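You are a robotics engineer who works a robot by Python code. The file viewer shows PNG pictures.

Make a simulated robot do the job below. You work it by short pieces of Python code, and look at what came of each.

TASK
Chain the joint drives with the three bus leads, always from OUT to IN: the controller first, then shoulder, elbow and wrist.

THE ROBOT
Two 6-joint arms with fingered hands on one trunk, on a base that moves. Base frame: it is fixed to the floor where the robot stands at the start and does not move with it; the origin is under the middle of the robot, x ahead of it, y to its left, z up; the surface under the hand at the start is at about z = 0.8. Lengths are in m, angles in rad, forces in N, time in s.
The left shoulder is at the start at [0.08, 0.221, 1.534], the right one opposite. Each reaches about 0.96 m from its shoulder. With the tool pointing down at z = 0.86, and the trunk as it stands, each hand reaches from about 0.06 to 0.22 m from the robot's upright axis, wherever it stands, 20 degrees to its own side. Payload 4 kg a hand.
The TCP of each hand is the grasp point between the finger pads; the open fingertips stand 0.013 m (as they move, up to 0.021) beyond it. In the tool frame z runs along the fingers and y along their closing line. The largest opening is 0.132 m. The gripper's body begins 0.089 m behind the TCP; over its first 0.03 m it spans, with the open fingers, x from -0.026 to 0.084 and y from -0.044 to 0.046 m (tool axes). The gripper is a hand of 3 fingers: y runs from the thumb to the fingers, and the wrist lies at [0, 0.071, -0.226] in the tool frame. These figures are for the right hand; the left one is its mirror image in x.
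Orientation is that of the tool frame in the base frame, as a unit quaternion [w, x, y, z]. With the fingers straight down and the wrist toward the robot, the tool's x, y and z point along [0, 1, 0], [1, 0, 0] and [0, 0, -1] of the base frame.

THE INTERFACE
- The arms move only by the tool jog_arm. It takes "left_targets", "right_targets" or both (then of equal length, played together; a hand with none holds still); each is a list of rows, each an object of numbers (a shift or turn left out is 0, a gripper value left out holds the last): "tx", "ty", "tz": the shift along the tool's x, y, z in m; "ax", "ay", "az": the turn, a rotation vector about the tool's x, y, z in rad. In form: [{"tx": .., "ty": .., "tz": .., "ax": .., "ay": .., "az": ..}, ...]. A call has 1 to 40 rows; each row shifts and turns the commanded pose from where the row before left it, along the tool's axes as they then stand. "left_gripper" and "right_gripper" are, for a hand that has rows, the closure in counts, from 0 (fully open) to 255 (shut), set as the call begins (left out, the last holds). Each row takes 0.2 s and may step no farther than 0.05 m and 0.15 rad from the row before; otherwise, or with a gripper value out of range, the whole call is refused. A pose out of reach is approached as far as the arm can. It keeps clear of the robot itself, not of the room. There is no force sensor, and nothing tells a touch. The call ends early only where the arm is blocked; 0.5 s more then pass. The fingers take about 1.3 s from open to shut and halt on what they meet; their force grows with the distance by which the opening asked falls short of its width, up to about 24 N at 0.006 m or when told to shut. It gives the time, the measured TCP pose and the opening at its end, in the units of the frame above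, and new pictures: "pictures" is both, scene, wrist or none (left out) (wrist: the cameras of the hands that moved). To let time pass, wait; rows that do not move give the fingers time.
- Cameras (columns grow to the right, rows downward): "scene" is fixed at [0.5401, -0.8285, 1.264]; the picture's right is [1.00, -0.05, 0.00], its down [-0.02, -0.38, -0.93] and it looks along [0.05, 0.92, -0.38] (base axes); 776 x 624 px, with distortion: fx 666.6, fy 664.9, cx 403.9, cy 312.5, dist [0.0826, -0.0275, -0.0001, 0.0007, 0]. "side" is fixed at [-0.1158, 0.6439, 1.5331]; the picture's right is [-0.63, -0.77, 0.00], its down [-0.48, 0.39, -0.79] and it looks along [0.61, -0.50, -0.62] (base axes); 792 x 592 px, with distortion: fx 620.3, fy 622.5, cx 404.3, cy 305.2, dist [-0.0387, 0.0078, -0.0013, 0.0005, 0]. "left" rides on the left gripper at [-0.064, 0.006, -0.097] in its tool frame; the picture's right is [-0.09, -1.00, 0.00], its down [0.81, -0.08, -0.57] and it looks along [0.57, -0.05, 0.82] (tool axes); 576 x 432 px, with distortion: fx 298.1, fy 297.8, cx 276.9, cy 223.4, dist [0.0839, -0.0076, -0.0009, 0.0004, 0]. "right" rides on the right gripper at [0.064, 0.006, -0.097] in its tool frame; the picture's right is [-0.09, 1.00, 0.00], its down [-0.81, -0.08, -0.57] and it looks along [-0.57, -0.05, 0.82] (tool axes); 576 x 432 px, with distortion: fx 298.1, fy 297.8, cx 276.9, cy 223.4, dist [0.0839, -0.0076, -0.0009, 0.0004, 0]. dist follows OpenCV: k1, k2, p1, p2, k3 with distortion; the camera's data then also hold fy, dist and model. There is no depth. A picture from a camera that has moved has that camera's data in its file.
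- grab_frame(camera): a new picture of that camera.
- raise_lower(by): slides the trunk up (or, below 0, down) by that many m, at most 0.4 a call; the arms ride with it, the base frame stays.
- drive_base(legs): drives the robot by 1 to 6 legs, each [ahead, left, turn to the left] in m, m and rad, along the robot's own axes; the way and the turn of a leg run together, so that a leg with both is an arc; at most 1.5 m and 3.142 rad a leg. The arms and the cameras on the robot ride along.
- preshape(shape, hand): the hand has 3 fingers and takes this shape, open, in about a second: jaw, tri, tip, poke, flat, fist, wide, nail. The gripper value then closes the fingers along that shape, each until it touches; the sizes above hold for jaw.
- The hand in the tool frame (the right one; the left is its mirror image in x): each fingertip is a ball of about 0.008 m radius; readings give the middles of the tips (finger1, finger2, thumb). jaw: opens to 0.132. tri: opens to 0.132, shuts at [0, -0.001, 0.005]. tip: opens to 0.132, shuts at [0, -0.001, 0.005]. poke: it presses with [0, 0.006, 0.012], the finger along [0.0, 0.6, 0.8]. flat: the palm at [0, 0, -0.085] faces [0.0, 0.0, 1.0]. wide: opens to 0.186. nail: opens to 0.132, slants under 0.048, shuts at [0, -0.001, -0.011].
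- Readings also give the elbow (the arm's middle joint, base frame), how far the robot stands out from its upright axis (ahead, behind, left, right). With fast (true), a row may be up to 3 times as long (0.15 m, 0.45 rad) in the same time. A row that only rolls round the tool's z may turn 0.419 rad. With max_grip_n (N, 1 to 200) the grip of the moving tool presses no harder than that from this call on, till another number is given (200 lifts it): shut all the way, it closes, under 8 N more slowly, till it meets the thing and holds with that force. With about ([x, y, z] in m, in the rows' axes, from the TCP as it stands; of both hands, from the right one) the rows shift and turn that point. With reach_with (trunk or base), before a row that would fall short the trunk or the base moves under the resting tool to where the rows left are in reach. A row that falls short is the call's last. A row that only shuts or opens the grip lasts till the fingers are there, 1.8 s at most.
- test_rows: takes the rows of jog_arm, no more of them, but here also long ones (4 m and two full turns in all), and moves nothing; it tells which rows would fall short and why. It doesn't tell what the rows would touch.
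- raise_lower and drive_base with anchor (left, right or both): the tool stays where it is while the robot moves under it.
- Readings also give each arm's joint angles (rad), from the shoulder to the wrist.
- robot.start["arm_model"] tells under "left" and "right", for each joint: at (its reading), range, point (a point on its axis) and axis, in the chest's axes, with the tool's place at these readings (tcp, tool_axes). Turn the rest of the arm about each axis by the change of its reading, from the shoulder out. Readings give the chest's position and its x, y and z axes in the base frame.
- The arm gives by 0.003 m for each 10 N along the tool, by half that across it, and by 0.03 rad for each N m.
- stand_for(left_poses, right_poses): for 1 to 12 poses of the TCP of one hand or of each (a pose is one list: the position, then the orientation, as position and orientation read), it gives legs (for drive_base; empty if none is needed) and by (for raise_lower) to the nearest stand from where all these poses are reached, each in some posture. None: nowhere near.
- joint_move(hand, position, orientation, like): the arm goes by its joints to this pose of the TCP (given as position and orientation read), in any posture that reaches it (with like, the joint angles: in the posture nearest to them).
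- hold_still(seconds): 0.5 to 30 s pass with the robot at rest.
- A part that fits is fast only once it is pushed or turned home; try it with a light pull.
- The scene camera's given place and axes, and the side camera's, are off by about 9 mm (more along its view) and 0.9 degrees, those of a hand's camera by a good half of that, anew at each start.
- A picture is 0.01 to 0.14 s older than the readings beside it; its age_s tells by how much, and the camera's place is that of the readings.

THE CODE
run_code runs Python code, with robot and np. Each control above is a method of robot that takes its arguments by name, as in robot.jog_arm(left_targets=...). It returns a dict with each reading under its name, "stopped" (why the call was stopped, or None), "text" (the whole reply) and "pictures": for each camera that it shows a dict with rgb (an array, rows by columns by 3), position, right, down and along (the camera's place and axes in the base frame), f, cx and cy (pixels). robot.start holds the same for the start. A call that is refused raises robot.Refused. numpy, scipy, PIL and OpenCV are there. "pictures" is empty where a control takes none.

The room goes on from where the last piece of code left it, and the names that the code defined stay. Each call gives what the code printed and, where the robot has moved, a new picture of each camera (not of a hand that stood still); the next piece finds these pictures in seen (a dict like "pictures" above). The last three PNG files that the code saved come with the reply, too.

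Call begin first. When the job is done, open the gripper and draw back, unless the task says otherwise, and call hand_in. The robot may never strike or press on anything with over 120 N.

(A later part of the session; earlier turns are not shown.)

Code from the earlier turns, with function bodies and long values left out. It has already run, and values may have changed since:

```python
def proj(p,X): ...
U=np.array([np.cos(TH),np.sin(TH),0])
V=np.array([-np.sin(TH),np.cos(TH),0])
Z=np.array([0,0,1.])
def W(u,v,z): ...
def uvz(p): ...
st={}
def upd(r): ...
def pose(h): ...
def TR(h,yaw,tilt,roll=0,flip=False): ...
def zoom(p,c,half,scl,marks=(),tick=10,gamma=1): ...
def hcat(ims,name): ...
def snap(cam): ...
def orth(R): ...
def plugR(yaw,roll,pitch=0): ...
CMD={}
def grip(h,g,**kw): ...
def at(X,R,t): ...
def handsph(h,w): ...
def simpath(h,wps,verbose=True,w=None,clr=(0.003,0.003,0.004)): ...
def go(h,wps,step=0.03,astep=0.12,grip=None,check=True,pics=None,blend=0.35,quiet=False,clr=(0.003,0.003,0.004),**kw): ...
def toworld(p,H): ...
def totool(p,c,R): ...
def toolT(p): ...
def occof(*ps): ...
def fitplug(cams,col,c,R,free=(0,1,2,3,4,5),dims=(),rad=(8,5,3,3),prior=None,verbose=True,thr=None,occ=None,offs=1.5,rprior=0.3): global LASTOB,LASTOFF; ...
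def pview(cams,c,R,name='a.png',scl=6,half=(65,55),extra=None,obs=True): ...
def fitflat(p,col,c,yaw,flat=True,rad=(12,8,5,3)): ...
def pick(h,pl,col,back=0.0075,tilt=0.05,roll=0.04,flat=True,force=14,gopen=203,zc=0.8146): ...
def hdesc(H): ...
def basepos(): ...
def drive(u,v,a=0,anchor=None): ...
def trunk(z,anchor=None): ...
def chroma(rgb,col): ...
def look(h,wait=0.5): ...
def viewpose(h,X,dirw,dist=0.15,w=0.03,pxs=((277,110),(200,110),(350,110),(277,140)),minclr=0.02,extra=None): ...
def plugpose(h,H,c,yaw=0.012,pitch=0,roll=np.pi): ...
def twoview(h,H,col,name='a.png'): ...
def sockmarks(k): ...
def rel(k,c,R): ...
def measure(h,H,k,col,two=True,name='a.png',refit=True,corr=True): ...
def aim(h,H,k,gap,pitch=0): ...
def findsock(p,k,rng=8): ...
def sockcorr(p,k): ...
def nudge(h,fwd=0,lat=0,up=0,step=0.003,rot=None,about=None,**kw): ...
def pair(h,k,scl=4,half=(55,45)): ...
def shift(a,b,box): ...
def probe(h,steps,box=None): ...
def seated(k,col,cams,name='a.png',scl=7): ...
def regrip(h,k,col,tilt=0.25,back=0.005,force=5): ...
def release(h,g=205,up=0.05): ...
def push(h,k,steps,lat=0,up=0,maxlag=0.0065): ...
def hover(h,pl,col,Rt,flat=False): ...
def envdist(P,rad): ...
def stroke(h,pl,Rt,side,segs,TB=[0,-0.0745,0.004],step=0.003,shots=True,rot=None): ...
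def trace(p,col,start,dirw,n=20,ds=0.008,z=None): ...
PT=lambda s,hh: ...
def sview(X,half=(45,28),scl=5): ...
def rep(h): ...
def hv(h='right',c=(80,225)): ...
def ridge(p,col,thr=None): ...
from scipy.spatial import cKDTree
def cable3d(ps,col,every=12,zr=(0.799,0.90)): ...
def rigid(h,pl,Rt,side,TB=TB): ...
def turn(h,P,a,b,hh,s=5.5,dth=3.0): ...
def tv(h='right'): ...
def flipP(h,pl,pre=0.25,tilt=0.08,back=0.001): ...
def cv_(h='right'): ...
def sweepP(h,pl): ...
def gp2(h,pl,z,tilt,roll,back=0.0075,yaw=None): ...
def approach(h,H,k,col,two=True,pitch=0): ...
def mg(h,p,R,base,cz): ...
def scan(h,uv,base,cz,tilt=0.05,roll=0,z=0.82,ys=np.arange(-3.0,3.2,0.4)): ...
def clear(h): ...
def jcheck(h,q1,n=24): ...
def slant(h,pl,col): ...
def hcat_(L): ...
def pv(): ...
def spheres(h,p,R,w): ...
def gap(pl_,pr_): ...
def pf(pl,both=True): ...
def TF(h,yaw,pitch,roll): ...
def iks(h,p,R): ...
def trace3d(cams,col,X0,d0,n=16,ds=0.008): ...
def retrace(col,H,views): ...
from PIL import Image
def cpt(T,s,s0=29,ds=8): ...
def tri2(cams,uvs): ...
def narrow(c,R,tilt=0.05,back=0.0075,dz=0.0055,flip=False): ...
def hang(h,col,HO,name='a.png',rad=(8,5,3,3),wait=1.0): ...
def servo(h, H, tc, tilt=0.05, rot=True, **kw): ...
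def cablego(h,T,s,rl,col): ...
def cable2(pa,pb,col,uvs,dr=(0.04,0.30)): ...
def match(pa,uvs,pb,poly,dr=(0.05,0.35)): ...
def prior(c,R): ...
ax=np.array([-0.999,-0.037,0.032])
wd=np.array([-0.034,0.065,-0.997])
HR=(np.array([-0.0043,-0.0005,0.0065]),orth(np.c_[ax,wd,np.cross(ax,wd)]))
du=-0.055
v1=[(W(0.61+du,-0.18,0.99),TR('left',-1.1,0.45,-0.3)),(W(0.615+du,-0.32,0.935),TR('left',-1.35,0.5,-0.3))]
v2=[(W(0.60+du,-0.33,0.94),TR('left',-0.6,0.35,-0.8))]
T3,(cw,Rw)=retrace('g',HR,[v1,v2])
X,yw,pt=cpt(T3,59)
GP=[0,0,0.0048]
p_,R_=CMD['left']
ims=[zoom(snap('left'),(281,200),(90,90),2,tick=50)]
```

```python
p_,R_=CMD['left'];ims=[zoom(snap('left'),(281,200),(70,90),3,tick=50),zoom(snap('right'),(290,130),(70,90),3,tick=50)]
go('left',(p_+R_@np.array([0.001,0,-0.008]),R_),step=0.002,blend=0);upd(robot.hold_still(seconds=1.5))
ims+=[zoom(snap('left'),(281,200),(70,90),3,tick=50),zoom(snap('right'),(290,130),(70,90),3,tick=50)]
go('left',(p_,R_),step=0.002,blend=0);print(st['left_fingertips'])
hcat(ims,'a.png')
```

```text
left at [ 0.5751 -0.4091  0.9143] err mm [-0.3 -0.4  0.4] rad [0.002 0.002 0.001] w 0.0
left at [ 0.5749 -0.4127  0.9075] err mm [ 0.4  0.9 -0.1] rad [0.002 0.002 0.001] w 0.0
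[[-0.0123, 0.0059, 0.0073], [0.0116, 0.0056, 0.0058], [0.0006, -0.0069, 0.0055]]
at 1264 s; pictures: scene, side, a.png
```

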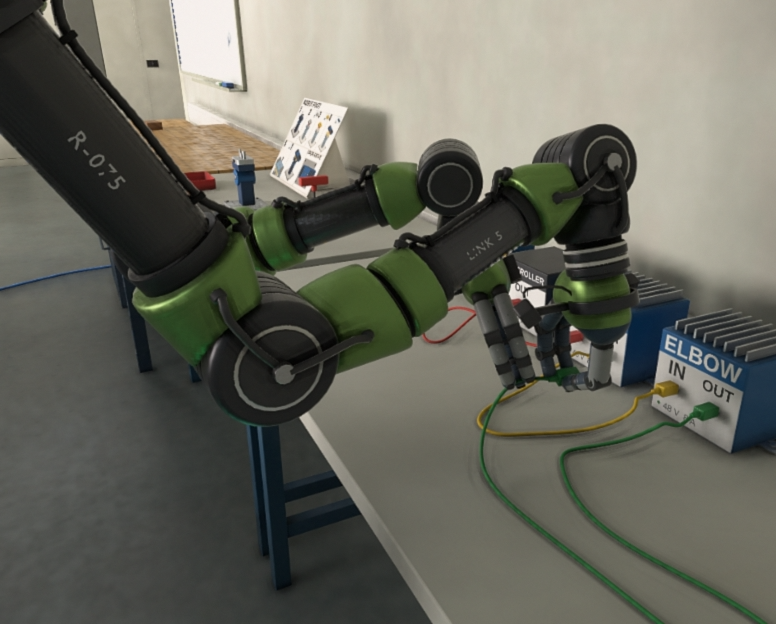

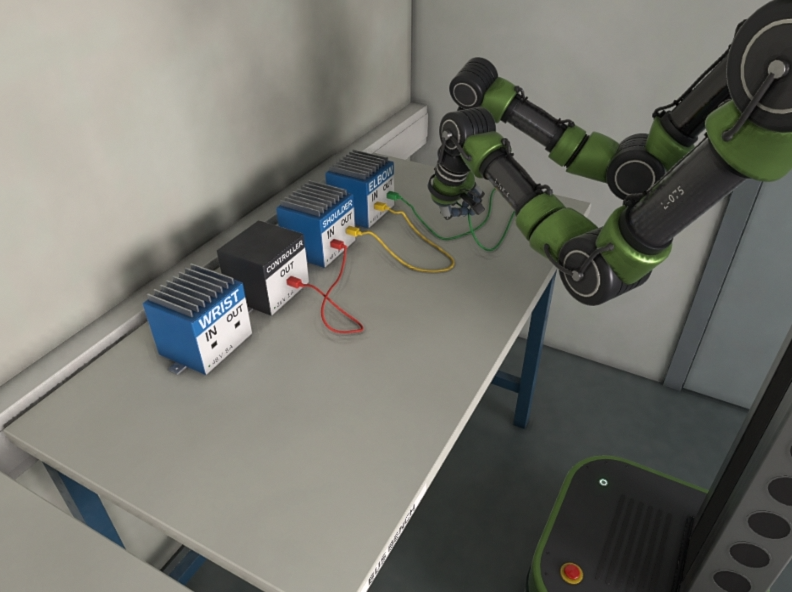

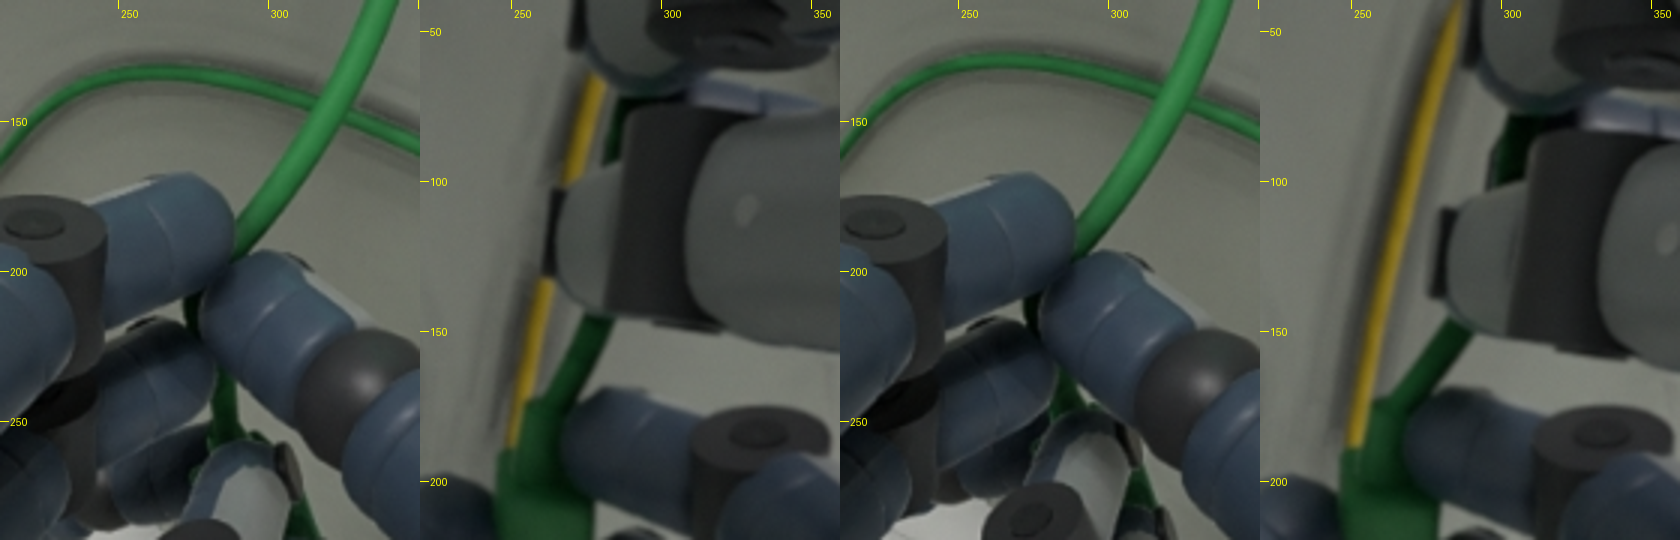

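```python
grip('right',228);grip('right',210);grip('right',185);upd(robot.hold_still(seconds=0.7))
im0=Image.fromarray(snap('right')['rgb'])
g1_=(W(0.685+du,-0.48,0.925),TR('right',0,0.0,0.6));g2_=(W(0.66+du,-0.50,0.905),TF('right',-0.25,-0.3,1.3));g3_=(W(0.66+du,-0.505,0.929),TF('right',-0.4,-0.4,1.5))
print(simpath('right',[g1_,g2_,g3_]))
go('right',[g1_,g2_,g3_],step=0.015,astep=0.08)
gl2=(W(0.645+du,-0.405,0.978),TF('left',yw-0.5,pt,-0.75))
print(simpath('left',[gl2]))
go('left',gl2,step=0.006,astep=0.035)
upd(robot.hold_still(seconds=2));pR=look('right');pL=look('left',0)
hcat([im0,zoom(pL,(288,216),(288,216),1,tick=50),zoom(pR,(288,216),(288,216),1,tick=50)],'a.png')
```

```text
grip 228 w 0.0133 [[0.0128, 0.0147, 0.0051], [-0.0128, 0.0145, 0.005], [-0.0003, -0.0165, 0.0051]]
grip 210 w 0.0216 [[0.0118, 0.0182, 0.0049], [-0.0123, 0.0191, 0.0049], [0.0001, -0.0211, 0.0052]]
grip 185 w 0.0342 [[0.0126, 0.0261, 0.0052], [-0.0121, 0.0262, 0.0049], [0.0004, -0.0264, 0.0052]]
  q [ 0.08  0.51  1.44 -0.11 -1.94 -1.69] margin 0.06 err 0.0000 clear table/box/arm mm [ 89. 152.  13.] [0, 4, 8]
  q [ 0.37  0.46  1.16  0.6  -1.92 -1.47] margin 0.05 err 0.0000 clear table/box/arm mm [ 60. 153.  34.] [2, 4, 8]
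  q [ 0.44  0.37  1.25  0.85 -1.9  -1.27] margin 0.05 err 0.0000 clear table/box/arm mm [ 64. 165.  47.] [2, 5, 8]
True
right at [ 0.6042 -0.5056  0.9291] err mm [-0.8 -0.6  0.1] rad [-0.002 -0.003  0.003] w 0.0344
  q [-0.39  0.65  1.28  0.22 -1.66 -2.07] margin 0.35 err 0.0000 clear table/box/arm mm [ 99. 162.  56.] [0, 2, 9]
True
left at [ 0.5894 -0.4048  0.9774] err mm [-0.6  0.2 -0.6] rad [ 0.002 -0.002  0.002] w 0.0
at 1278 s; pictures: scene, right, left, side, a.png
```

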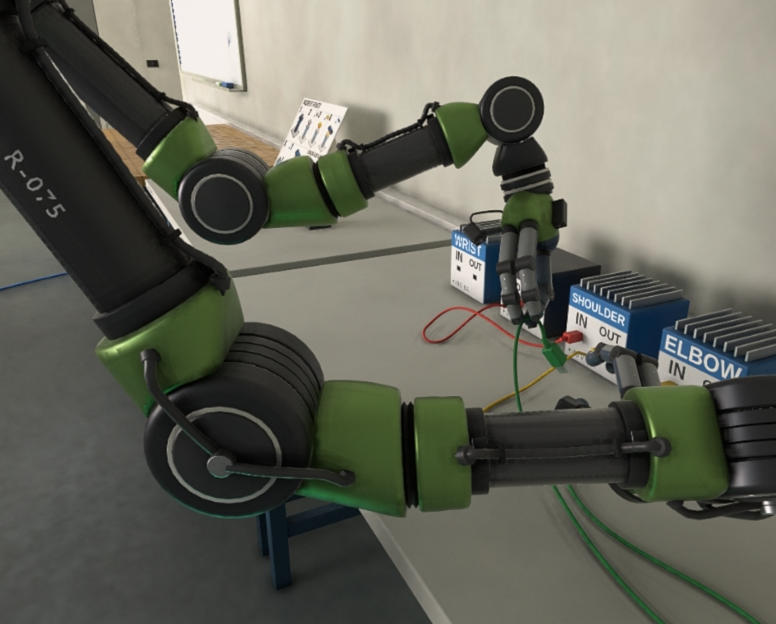

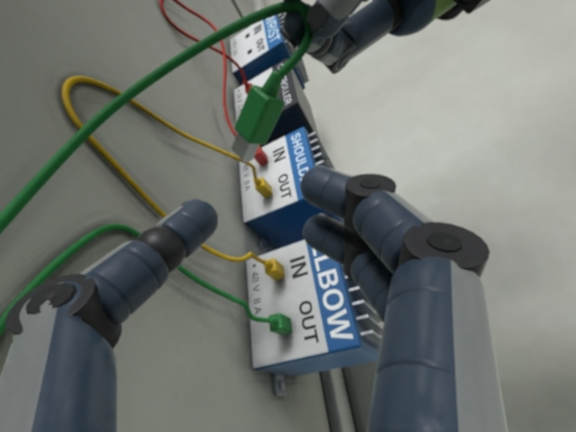

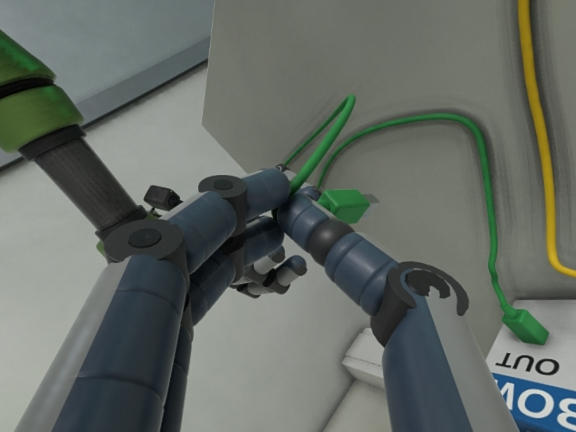

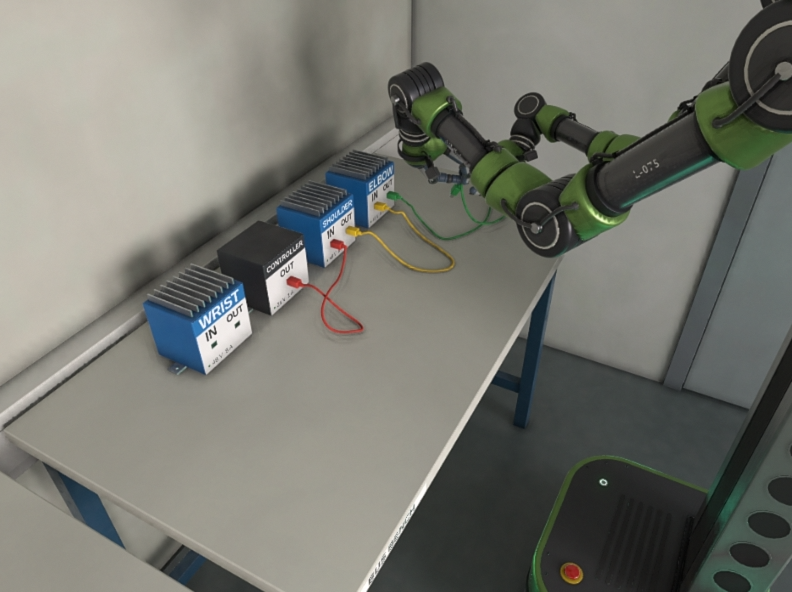

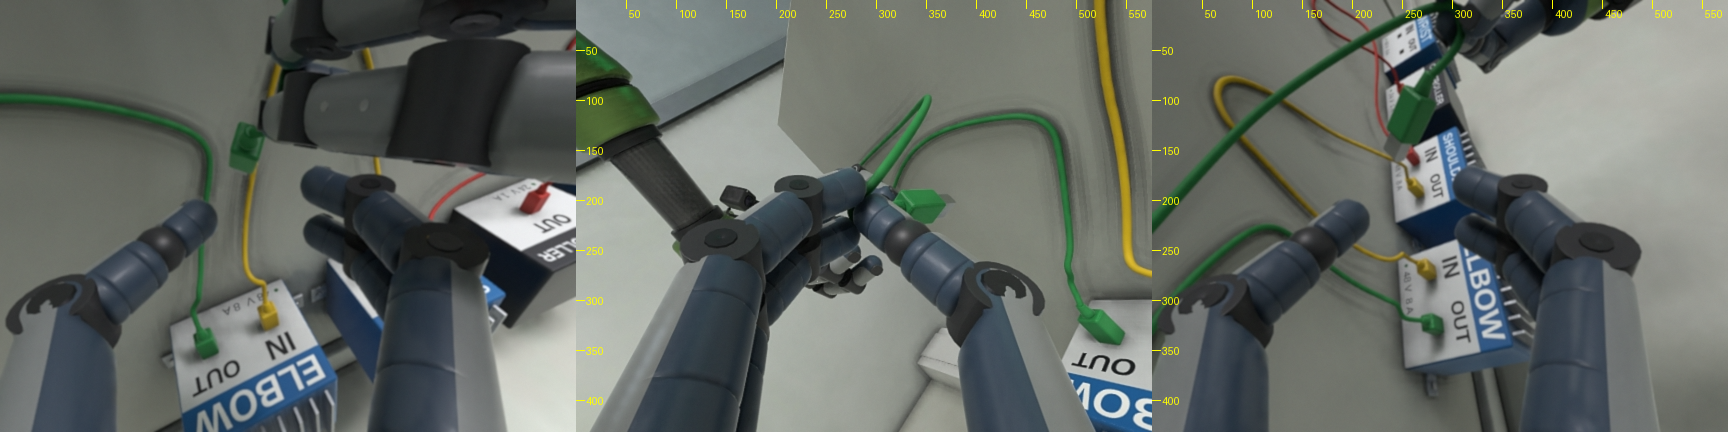

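```python
c0=tri2([pL,pR],[(342,206),(258,115)]);res=[]
for rl in (1.4,1.9,2.4,2.9):
    res.append(fitplug([pL,pR],'g',c0,plugR(-0.4,rl,-1.05),occ=occof(pL,pR),rad=(8,8,5,3,3)))
cw,Rw=res[2];pview([pL,pR],cw,Rw,'a.png',half=(45,45),scl=8,obs=False);HL_=totool(pL,cw,Rw)
uvs=[(260,15),(230,30),(200,46),(160,72),(120,102),(80,138),(40,180),(5,220)]
ra_=ridge(pR,'g');ta=cKDTree(ra_);uvs=[ra_[ta.query(u_)[1]] for u_ in uvs]
TC=match(pR,uvs,pL,[(291,190),(310,165),(330,138),(346,113),(352,98)])
r2=narrow(cw,Rw);print(iks('right',*r2),uvz(r2[1][:,2]))
print(np.round(np.c_[uvz(TC[:,:3]),TC[:,3]],3));print('cable in right tool',np.round((TC[:,:3]-r2[0])@r2[1]*1000))
```

```text
fit n [32, 77] med 0.31 c [ 0.6077 -0.4335  0.9322] yaw,roll,pitch [-0.468  0.688 -0.954] {} sig [0.0004 0.0009 0.0007 0.0318 0.0059 0.0282] off [ 1.8 -0.3  2.   0.3]
fit n [32, 77] med 0.2 c [ 0.6081 -0.433   0.933 ] yaw,roll,pitch [-0.411  2.298 -0.952] {} sig [0.0006 0.0007 0.0006 0.0241 0.0052 0.025 ] off [ 0.1 -0.7  0.4  0.9]
fit n [32, 77] med 0.2 c [ 0.608 -0.433  0.933] yaw,roll,pitch [-0.408  2.311 -0.953] {} sig [0.0006 0.0008 0.0006 0.024  0.0052 0.025 ] off [ 0.1 -0.7  0.4  1. ]
fit n [32, 76] med 0.19 c [ 0.6081 -0.4329  0.933 ] yaw,roll,pitch [-0.408  2.316 -0.953] {} sig [0.0006 0.0008 0.0006 0.0244 0.0053 0.026 ] off [ 0.  -0.7  0.4  1. ]
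[[0.26, -0.02, 1.39, 1.6, -1.36, -0.78]] [0.8229 0.4479 0.3497]
[[ 0.581 -0.398  0.953  0.148]
 [ 0.578 -0.4    0.936  0.215]
 [ 0.575 -0.405  0.92   0.267]
 [ 0.571 -0.416  0.898  0.253]
 [ 0.567 -0.43   0.877  1.036]
 [ 0.564 -0.448  0.858  1.135]
 [ 0.563 -0.466  0.839  0.059]
 [ 0.563 -0.483  0.826  0.208]]
cable in right tool [[ 31. -29.   6.]
 [ 18. -36.  -3.]
 [  5. -39. -13.]
 [-14. -40. -29.]
 [-33. -38. -47.]
 [-52. -32. -63.]
 [-72. -24. -79.]
 [-87. -16. -91.]]
at 1278 s; pictures: a.png
```

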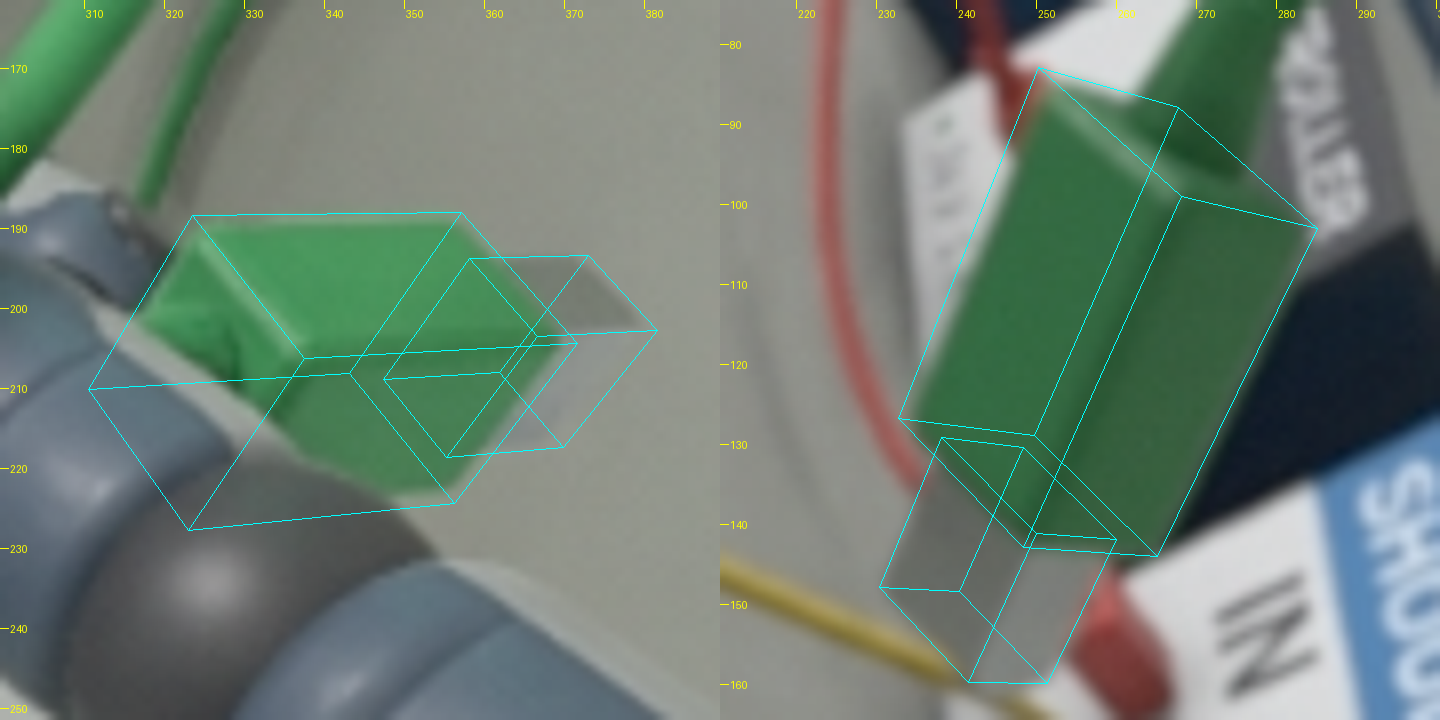

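```python
off=U*0.02-V*0.035+Z*0.012
p_,R_=CMD['right'];print(simpath('right',[(p_+off-U*0.01,R_)]));go('right',(p_+off-U*0.01,R_),step=0.012)
p_,R_=CMD['left'];print(simpath('left',[(p_+off,R_)]));go('left',(p_+off,R_),step=0.008)
upd(robot.hold_still(seconds=1.5));pR=look('right');pL=look('left',0)
cw,Rw=toworld(pL,HL_);cw,Rw=fitplug([pL,pR],'g',cw,Rw,occ=occof(pL,pR),rad=(8,5,3,3));HL_=totool(pL,cw,Rw)
hcat([zoom(pL,(288,216),(288,216),1,tick=50),zoom(pR,(288,216),(288,216),1,tick=50)],'a.png')
r2=narrow(cw,Rw);pre=(r2[0]-r2[1][:,2]*0.04,r2[1]);print(uvz(pre[0]),uvz(r2[1][:,2]))
mid=(W(*(uvz(pre[0])+[0.017,-0.029,0])),TF('right',-0.45,-0.75,2.0))
print(simpath('right',[mid,pre,r2]))
```

```text
q [ 0.49  0.44  1.17  0.83 -1.94 -1.31] margin 0.07 err 0.0003 clear table/box/arm mm [ 81. 162.  77.] [2, 4, 8]
True
right at [ 0.6136 -0.541   0.94  ] err mm [-1.1 -0.8 -1. ] rad [0.    0.002 0.001] w 0.0344
  q [-0.43  0.75  1.14  0.21 -1.6  -2.04] margin 0.36 err 0.0000 clear table/box/arm mm [163. 147.  66.] [1, 2, 8]
True
left at [ 0.6085 -0.4403  0.9885] err mm [-1.3 -0.4 -1.3] rad [ 0.001 -0.002  0.001] w 0.0
fit n [34, 70] med 0.22 c [ 0.6264 -0.4655  0.9445] yaw,roll,pitch [-0.386  2.335 -0.988] {} sig [0.0004 0.0006 0.0005 0.024  0.0059 0.0241] off [-0.  -0.4  0.2  0.4]
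[ 0.5847 -0.484   0.9353] [0.832  0.4396 0.3385]
  q [ 0.49  0.22  1.18  1.33 -1.75 -1.02] margin 0.08 err 0.0000 clear table/box/arm mm [ 59. 163.  56.] [16, 4, 8]
  q [ 0.4  -0.01  1.38  1.59 -1.51 -0.75] margin 0.08 err 0.0000 clear table/box/arm mm [ 34. 176.  43.] [17, 4, 8]
  q [ 0.32  0.04  1.36  1.6  -1.43 -0.72] margin 0.08 err 0.0003 clear table/box/arm mm [ 39. 160.  22.] [17, 4, 0]
True
at 1283 s; pictures: scene, right, left, side, a.png
```

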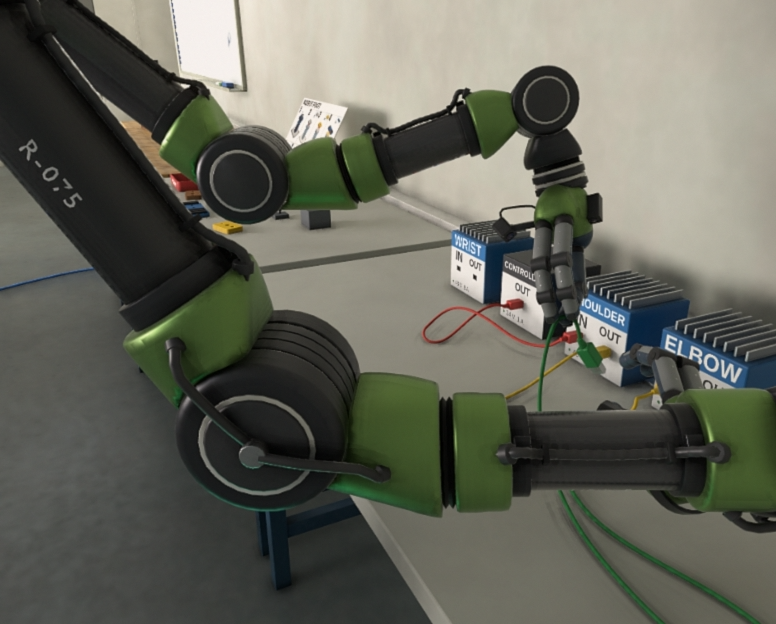

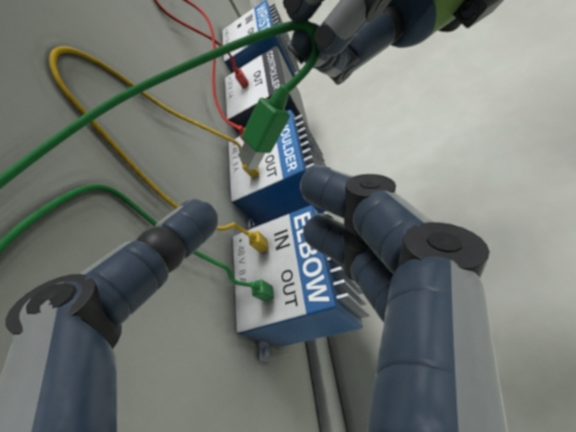

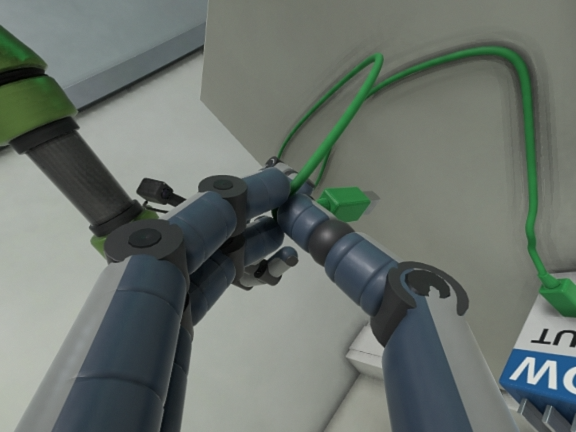

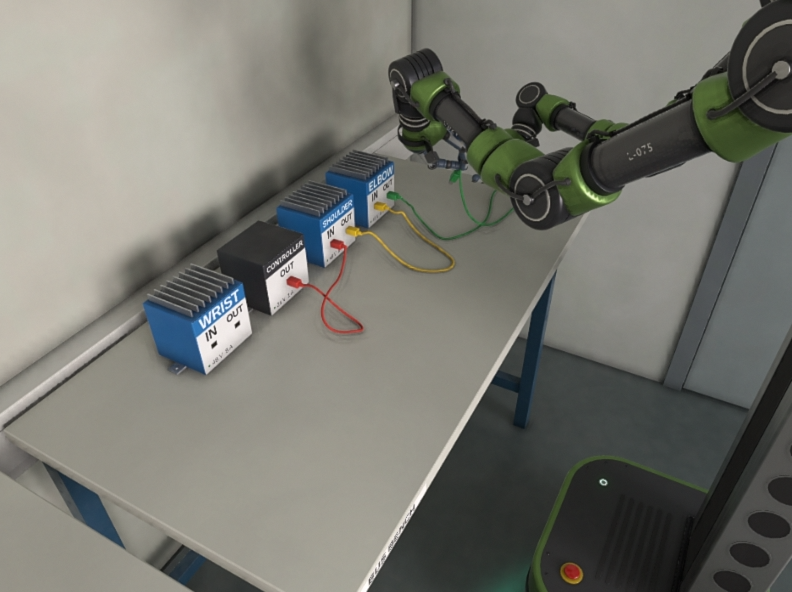

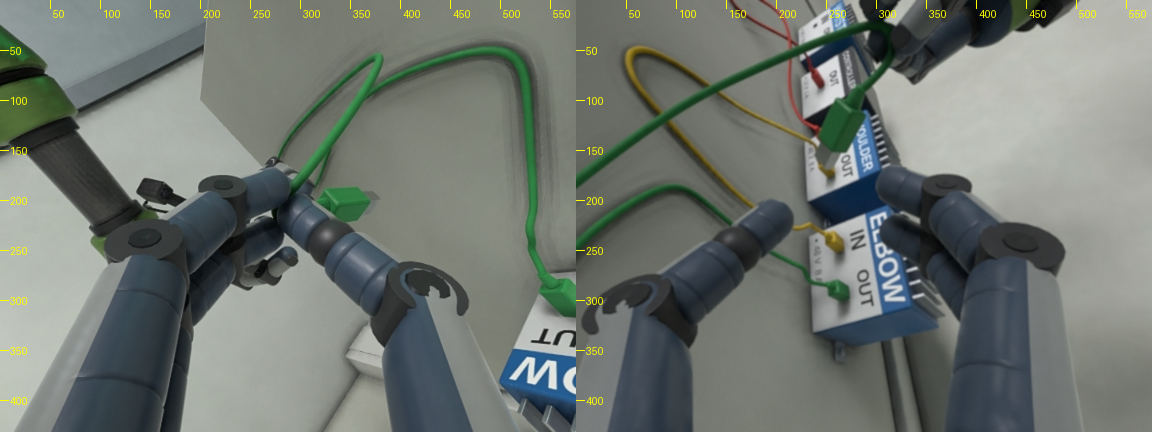

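```python
Tp,TRr=toolT(pL)
hcat([zoom(pR,(310,50),(60,50),7,gamma=0.55,marks=[proj(pR,Tp+TRr@t)[0] for t in pL['tips']]),zoom(pL,(290,205),(45,50),7,gamma=0.6)],'a.png');print(pL['tips'])
```

```text
[[-0.0124  0.0056  0.0066]
 [ 0.0116  0.0056  0.0058]
 [ 0.0006 -0.0069  0.0055]]
at 1283 s; pictures: a.png
```

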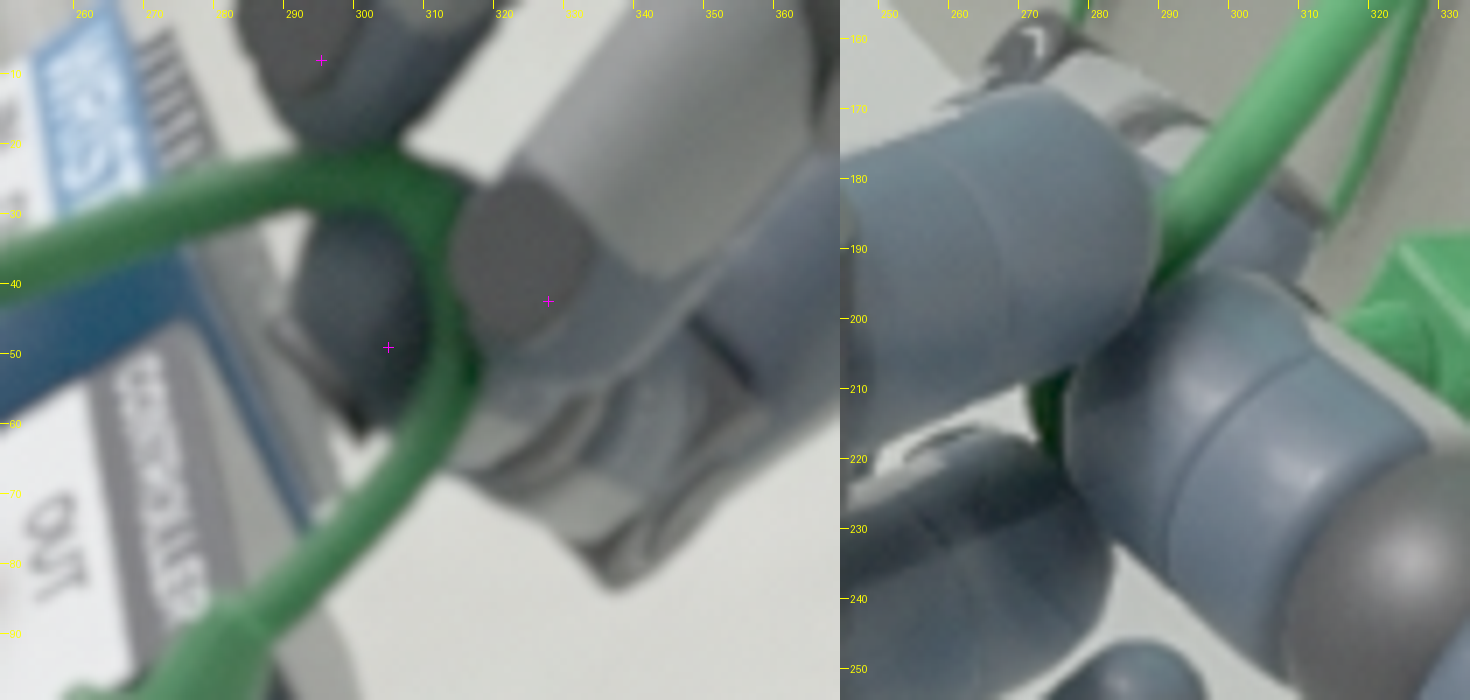

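```python
go('right',[mid,pre],step=0.014,astep=0.08,grip=203)
HR,HL_,pR=hang('right','g',HL_,rad=(10,8,5,3,3),wait=0.6)
assert np.linalg.norm(HR[0]-[-0.0075,0,0.045])<0.008
servo('right',HR,[-0.0075,-0.0005,0.022],step=0.008,astep=0.03)
HR,HL_,pR=hang('right','g',HL_,wait=0.5)
servo('right',HR,[-0.0072,-0.0005,0.0055],step=0.006,astep=0.03)
HR,HL_,pR=hang('right','g',HL_,wait=0.5)
if np.linalg.norm(HR[0]-[-0.0072,-0.0005,0.0055])>0.0011:
    servo('right',HR,[-0.0072,-0.0005,0.0055],rot=False,step=0.002);HR,HL_,pR=hang('right','g',HL_,wait=0.5)
```

```text
right at [ 0.5846 -0.4847  0.9351] err mm [-0.1 -0.7 -0.2] rad [ 0.    -0.003 -0.001] w 0.0263
fit n [33, 64] med 0.13 c [ 0.6273 -0.4663  0.9449] yaw,roll,pitch [-0.383  2.325 -0.969] {} sig [0.001  0.0007 0.0006 0.0123 0.0099 0.0137] off [ 0.1 -2.9  1.6 -0.5]
in hand c [-9.1  1.2 45. ] axis [-0.998  0.013  0.063] wide [0.013 1.    0.014]
servo dp [-1.9  1.9 22.9] dR [ 0.014  0.013 -0.013]
right at [ 0.6054 -0.476   0.9422] err mm [0.2 0.3 0. ] rad [0.    0.003 0.001] w 0.0263
fit n [34, 72] med 0.16 c [ 0.6265 -0.4667  0.9435] yaw,roll,pitch [-0.385  2.298 -0.964] {} sig [0.0005 0.0005 0.0004 0.0112 0.0086 0.0124] off [ 0.2 -0.5  0.6 -0.2]
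in hand c [-8.  -0.6 20.9] axis [-0.998  0.008  0.055] wide [0.009 1.    0.022]
servo dp [-0.8 -0.1 15.3] dR [ 0.022  0.005 -0.009]
right at [ 0.6177 -0.4677  0.9474] err mm [-0.5  1.8  0.7] rad [ 0.007  0.    -0.004] w 0.0263
fit n [34, 79] med 0.21 c [ 0.6264 -0.4674  0.943 ] yaw,roll,pitch [-0.376  2.306 -0.962] {} sig [0.0004 0.0005 0.0004 0.011  0.0085 0.0126] off [ 0.5 -0.2  0.7  0.2]
in hand c [-7.4  0.5  6. ] axis [-0.998 -0.003  0.057] wide [-0.003  1.     0.008]
servo dp [-0.2  1.   0.5] dR [0. 0. 0.]
right at [ 0.6178 -0.4691  0.9474] err mm [-1.1  1.   0.2] rad [ 0.007  0.    -0.004] w 0.0263
fit n [28, 78] med 0.21 c [ 0.6272 -0.4679  0.943 ] yaw,roll,pitch [-0.344  2.319 -0.954] {} sig [0.0004 0.0004 0.0004 0.0113 0.009  0.0136] off [-0.2 -1.4  0.3 -0.1]
in hand c [-6.1 -0.6  4.9] axis [-0.997 -0.009  0.073] wide [-0.008  1.     0.021]
at 1291 s; pictures: scene, right, side, a.png
```

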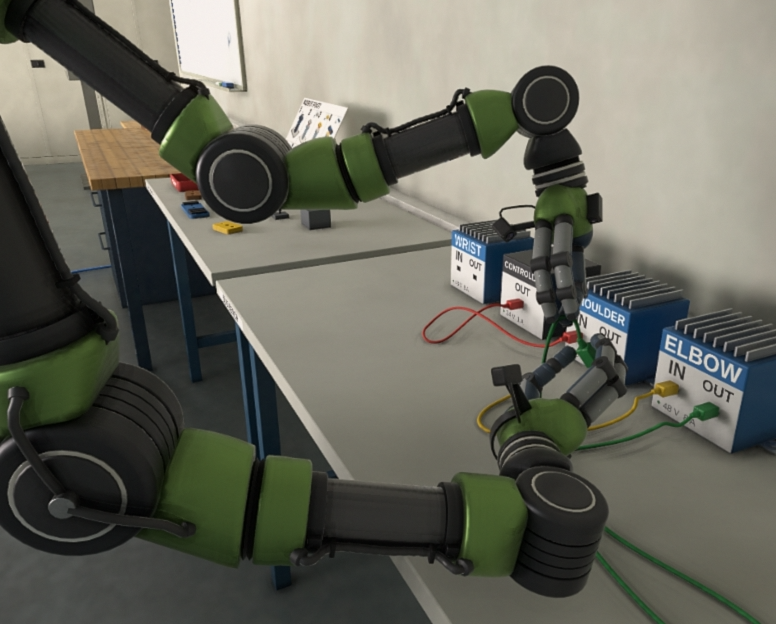

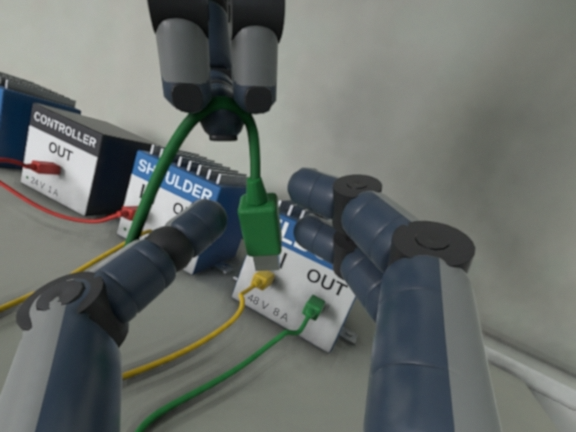

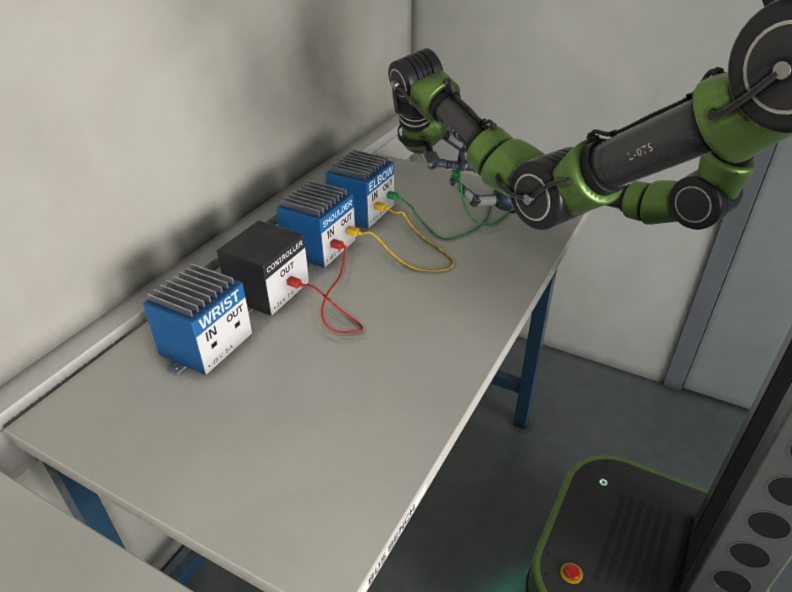

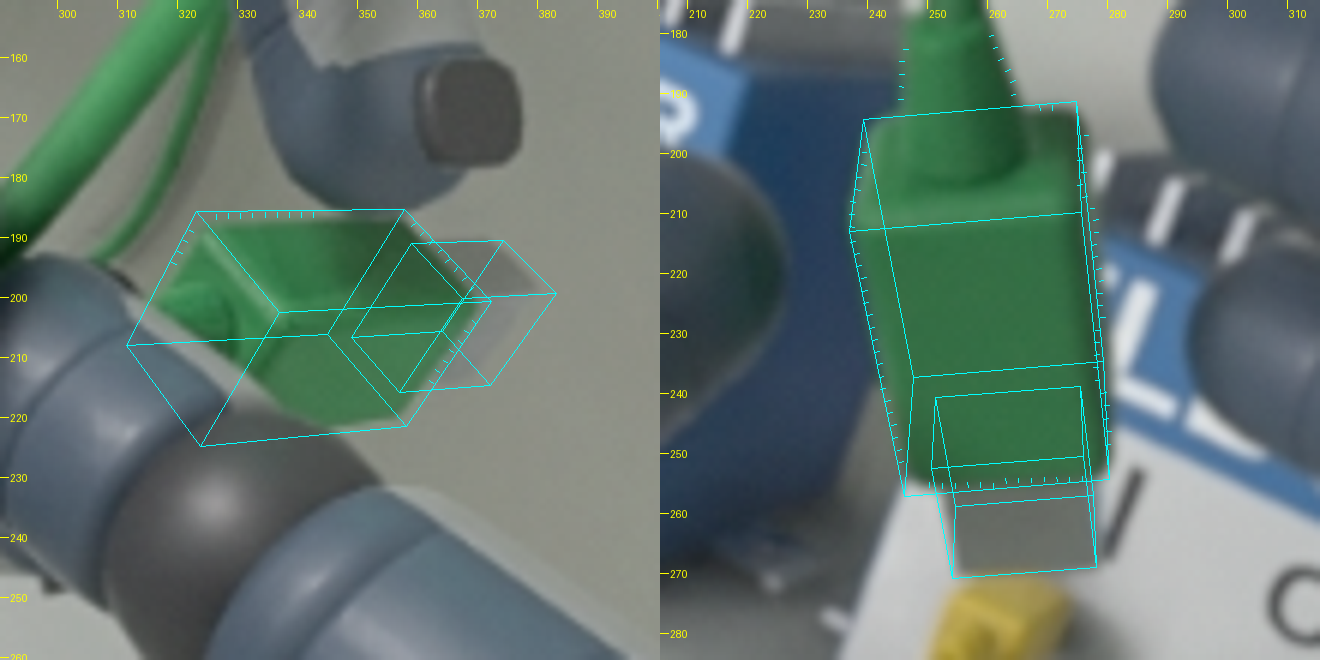

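```python
ims=[cv_('right')]
grip('right',213);ims.append(cv_('right'))
grip('right',255,max_grip_n=6);upd(robot.hold_still(seconds=0.6));ims.append(cv_('right'))
grip('right',255,max_grip_n=14);upd(robot.hold_still(seconds=0.6));ims.append(cv_('right'))
hcat(ims,'b.png')
HR,HL_,pR=hang('right','g',HL_,wait=0.5)
```

```text
grip 213 w 0.0218 [[0.0116, 0.0187, 0.0048], [-0.0122, 0.0192, 0.0058], [-0.0004, -0.0193, 0.0046]]
grip 255 w 0.009 [[0.0113, 0.013, 0.0046], [-0.0119, 0.0131, 0.0065], [-0.0005, -0.0144, 0.0051]]
grip 255 w 0.0107 [[0.0122, 0.0125, 0.0041], [-0.0119, 0.0131, 0.0065], [0.0004, -0.0137, 0.0041]]
fit n [17, 61] med 0.26 c [ 0.6278 -0.4677  0.9424] yaw,roll,pitch [-0.196  2.375 -1.037] {} sig [0.0007 0.0006 0.0005 0.0154 0.0132 0.0206] off [-1.6 -1.8  0.4  0.2]
in hand c [-7.1 -1.1  5.3] axis [-0.99  -0.125  0.066] wide [-0.118  0.988  0.097]
at 1295 s; pictures: scene, right, side, b.png, a.png
```

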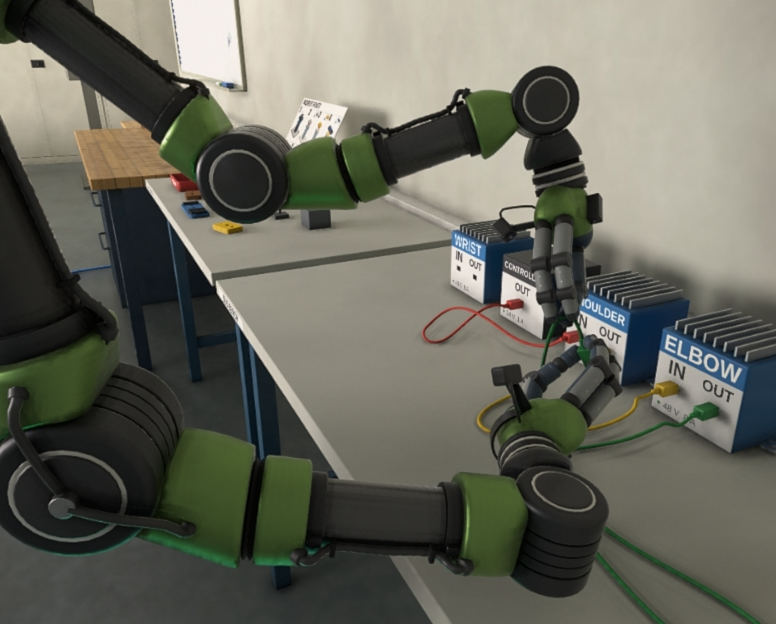

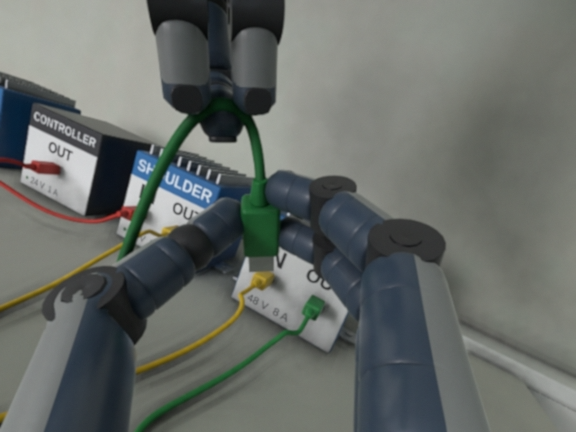

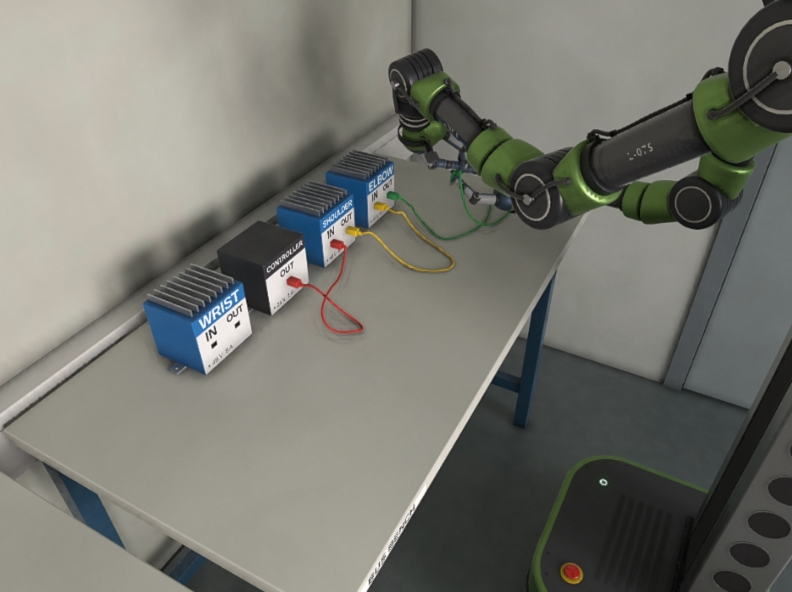

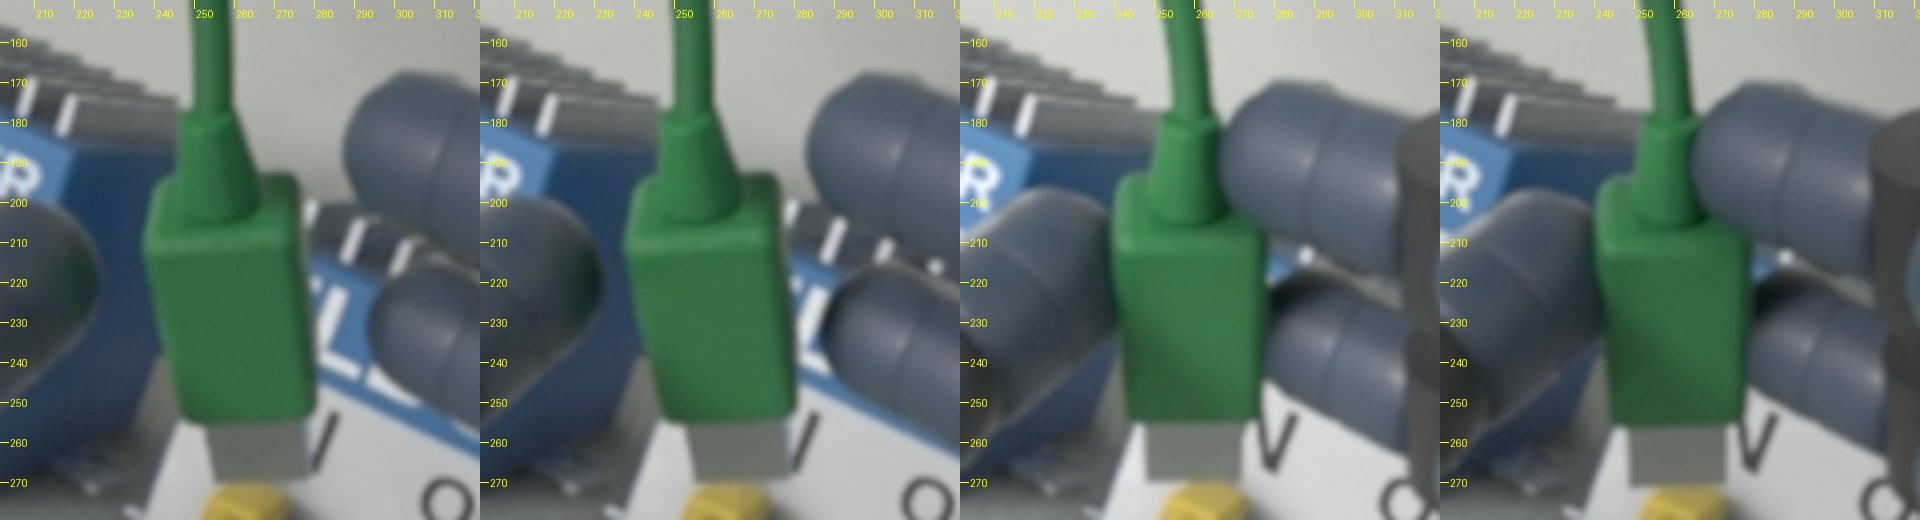

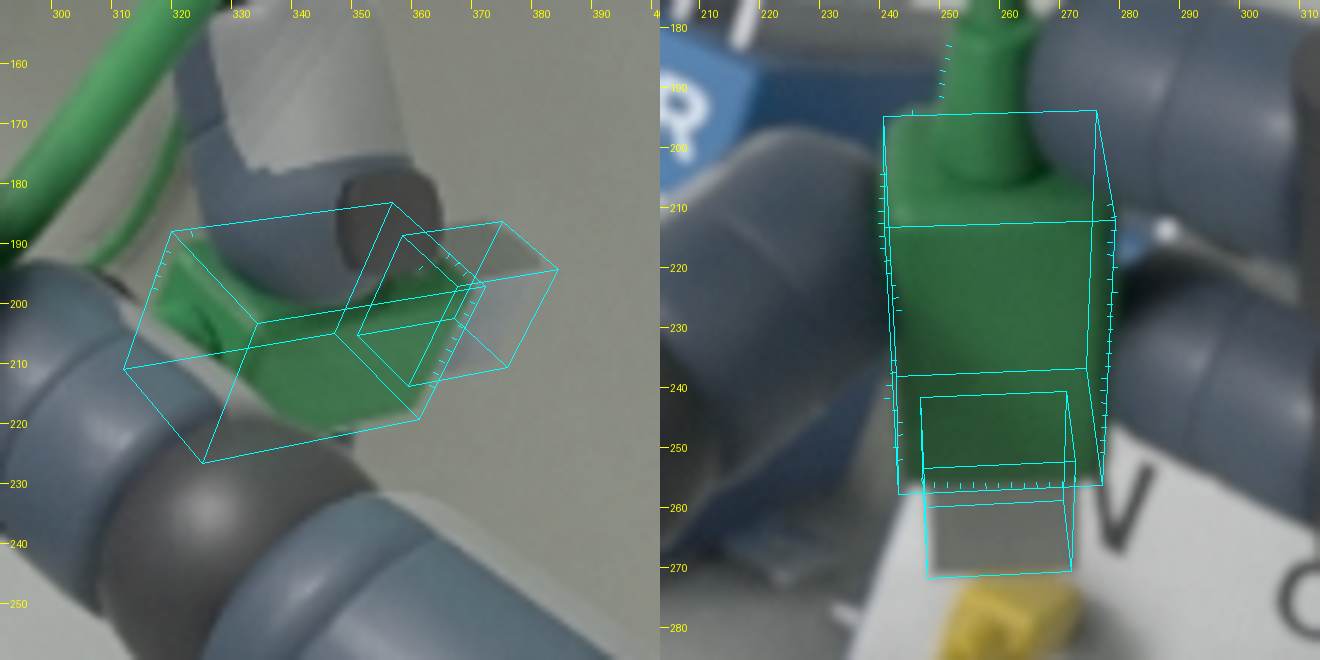

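```python
grip('left',205,max_grip_n=14);grip('left',150);upd(robot.hold_still(seconds=0.6))
p_,R_=CMD['left']
go('left',(p_-R_[:,2]*0.06,R_),step=0.012)
HR,pL,pR=twoview('right',HR,'g',name='b.png')
go('left',(W(0.585,-0.08,1.03),TR('left',-1.0,0.45,-0.1)),step=0.025,astep=0.08)
wps=[(W(0.615,-0.46,0.93),TF('right',-0.42,-0.45,1.6)),(W(0.615,-0.45,0.905),TF('right',-0.2,-0.1,0.9)),(W(0.605,-0.43,0.895),TF('right',0.15,0.05,0.3)),(W(0.59,-0.39,0.89),TR('right',0.6,0.1,0.05))]
if simpath('right',wps):
    ims=[]
    for w_ in wps:
        go('right',w_,step=0.012,astep=0.06,quiet=True);ims.append(zoom(snap('right'),(262,170),(120,130),2,gamma=0.8,tick=50))
    hcat(ims,'a.png');print(st['right_grip_width'])
```

```text
grip 205 w 0.0271 [[-0.012, 0.0212, 0.0053], [0.0118, 0.0216, 0.0051], [-0.0003, -0.0218, 0.0041]]
grip 150 w 0.0541 [[-0.0115, 0.0354, 0.0053], [0.0115, 0.0352, 0.0046], [-0.0003, -0.0366, 0.0036]]
left at [ 0.6329 -0.4046  1.0316] err mm [-0.2 -1.   0.9] rad [-0.001 -0.003 -0.   ] w 0.0542
fit n [36, 59] med 0.3 c [ 0.6281 -0.4677  0.9423] yaw,roll,pitch [-0.22   2.359 -1.062] {} sig [0.0005 0.0005 0.0004 0.0133 0.0109 0.0242] off [-0.3 -0.   0.1  0.3]
in hand c [-7.1 -1.1  5.7] axis [-0.991 -0.131  0.038] wide [-0.127  0.988  0.093]
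left at [ 0.5847 -0.079   1.0307] err mm [-0.3  1.   0.7] rad [ 0.     0.003 -0.001] w 0.0542
  q [ 0.37  0.32  1.25  0.96 -1.8  -1.17] margin 0.21 err 0.0000 clear table/box/arm mm [ 53. 160. 340.] [17, 5, 8]
  q [ 0.16  0.43  1.41  0.22 -1.93 -1.44] margin 0.08 err 0.0000 clear table/box/arm mm [ 77. 158. 322.] [2, 5, 9]
  q [-0.14  0.4   1.54 -0.42 -1.87 -1.71] margin 0.08 err 0.0000 clear table/box/arm mm [ 77. 161. 272.] [0, 5, 17]
  q [-0.32  0.3   1.66 -0.6  -1.65 -1.96] margin 0.08 err 0.0003 clear table/box/arm mm [ 74. 178. 191.] [8, 2, 17]
0.01
at 1316 s; pictures: scene, right, left, side, b.png, a.png
```

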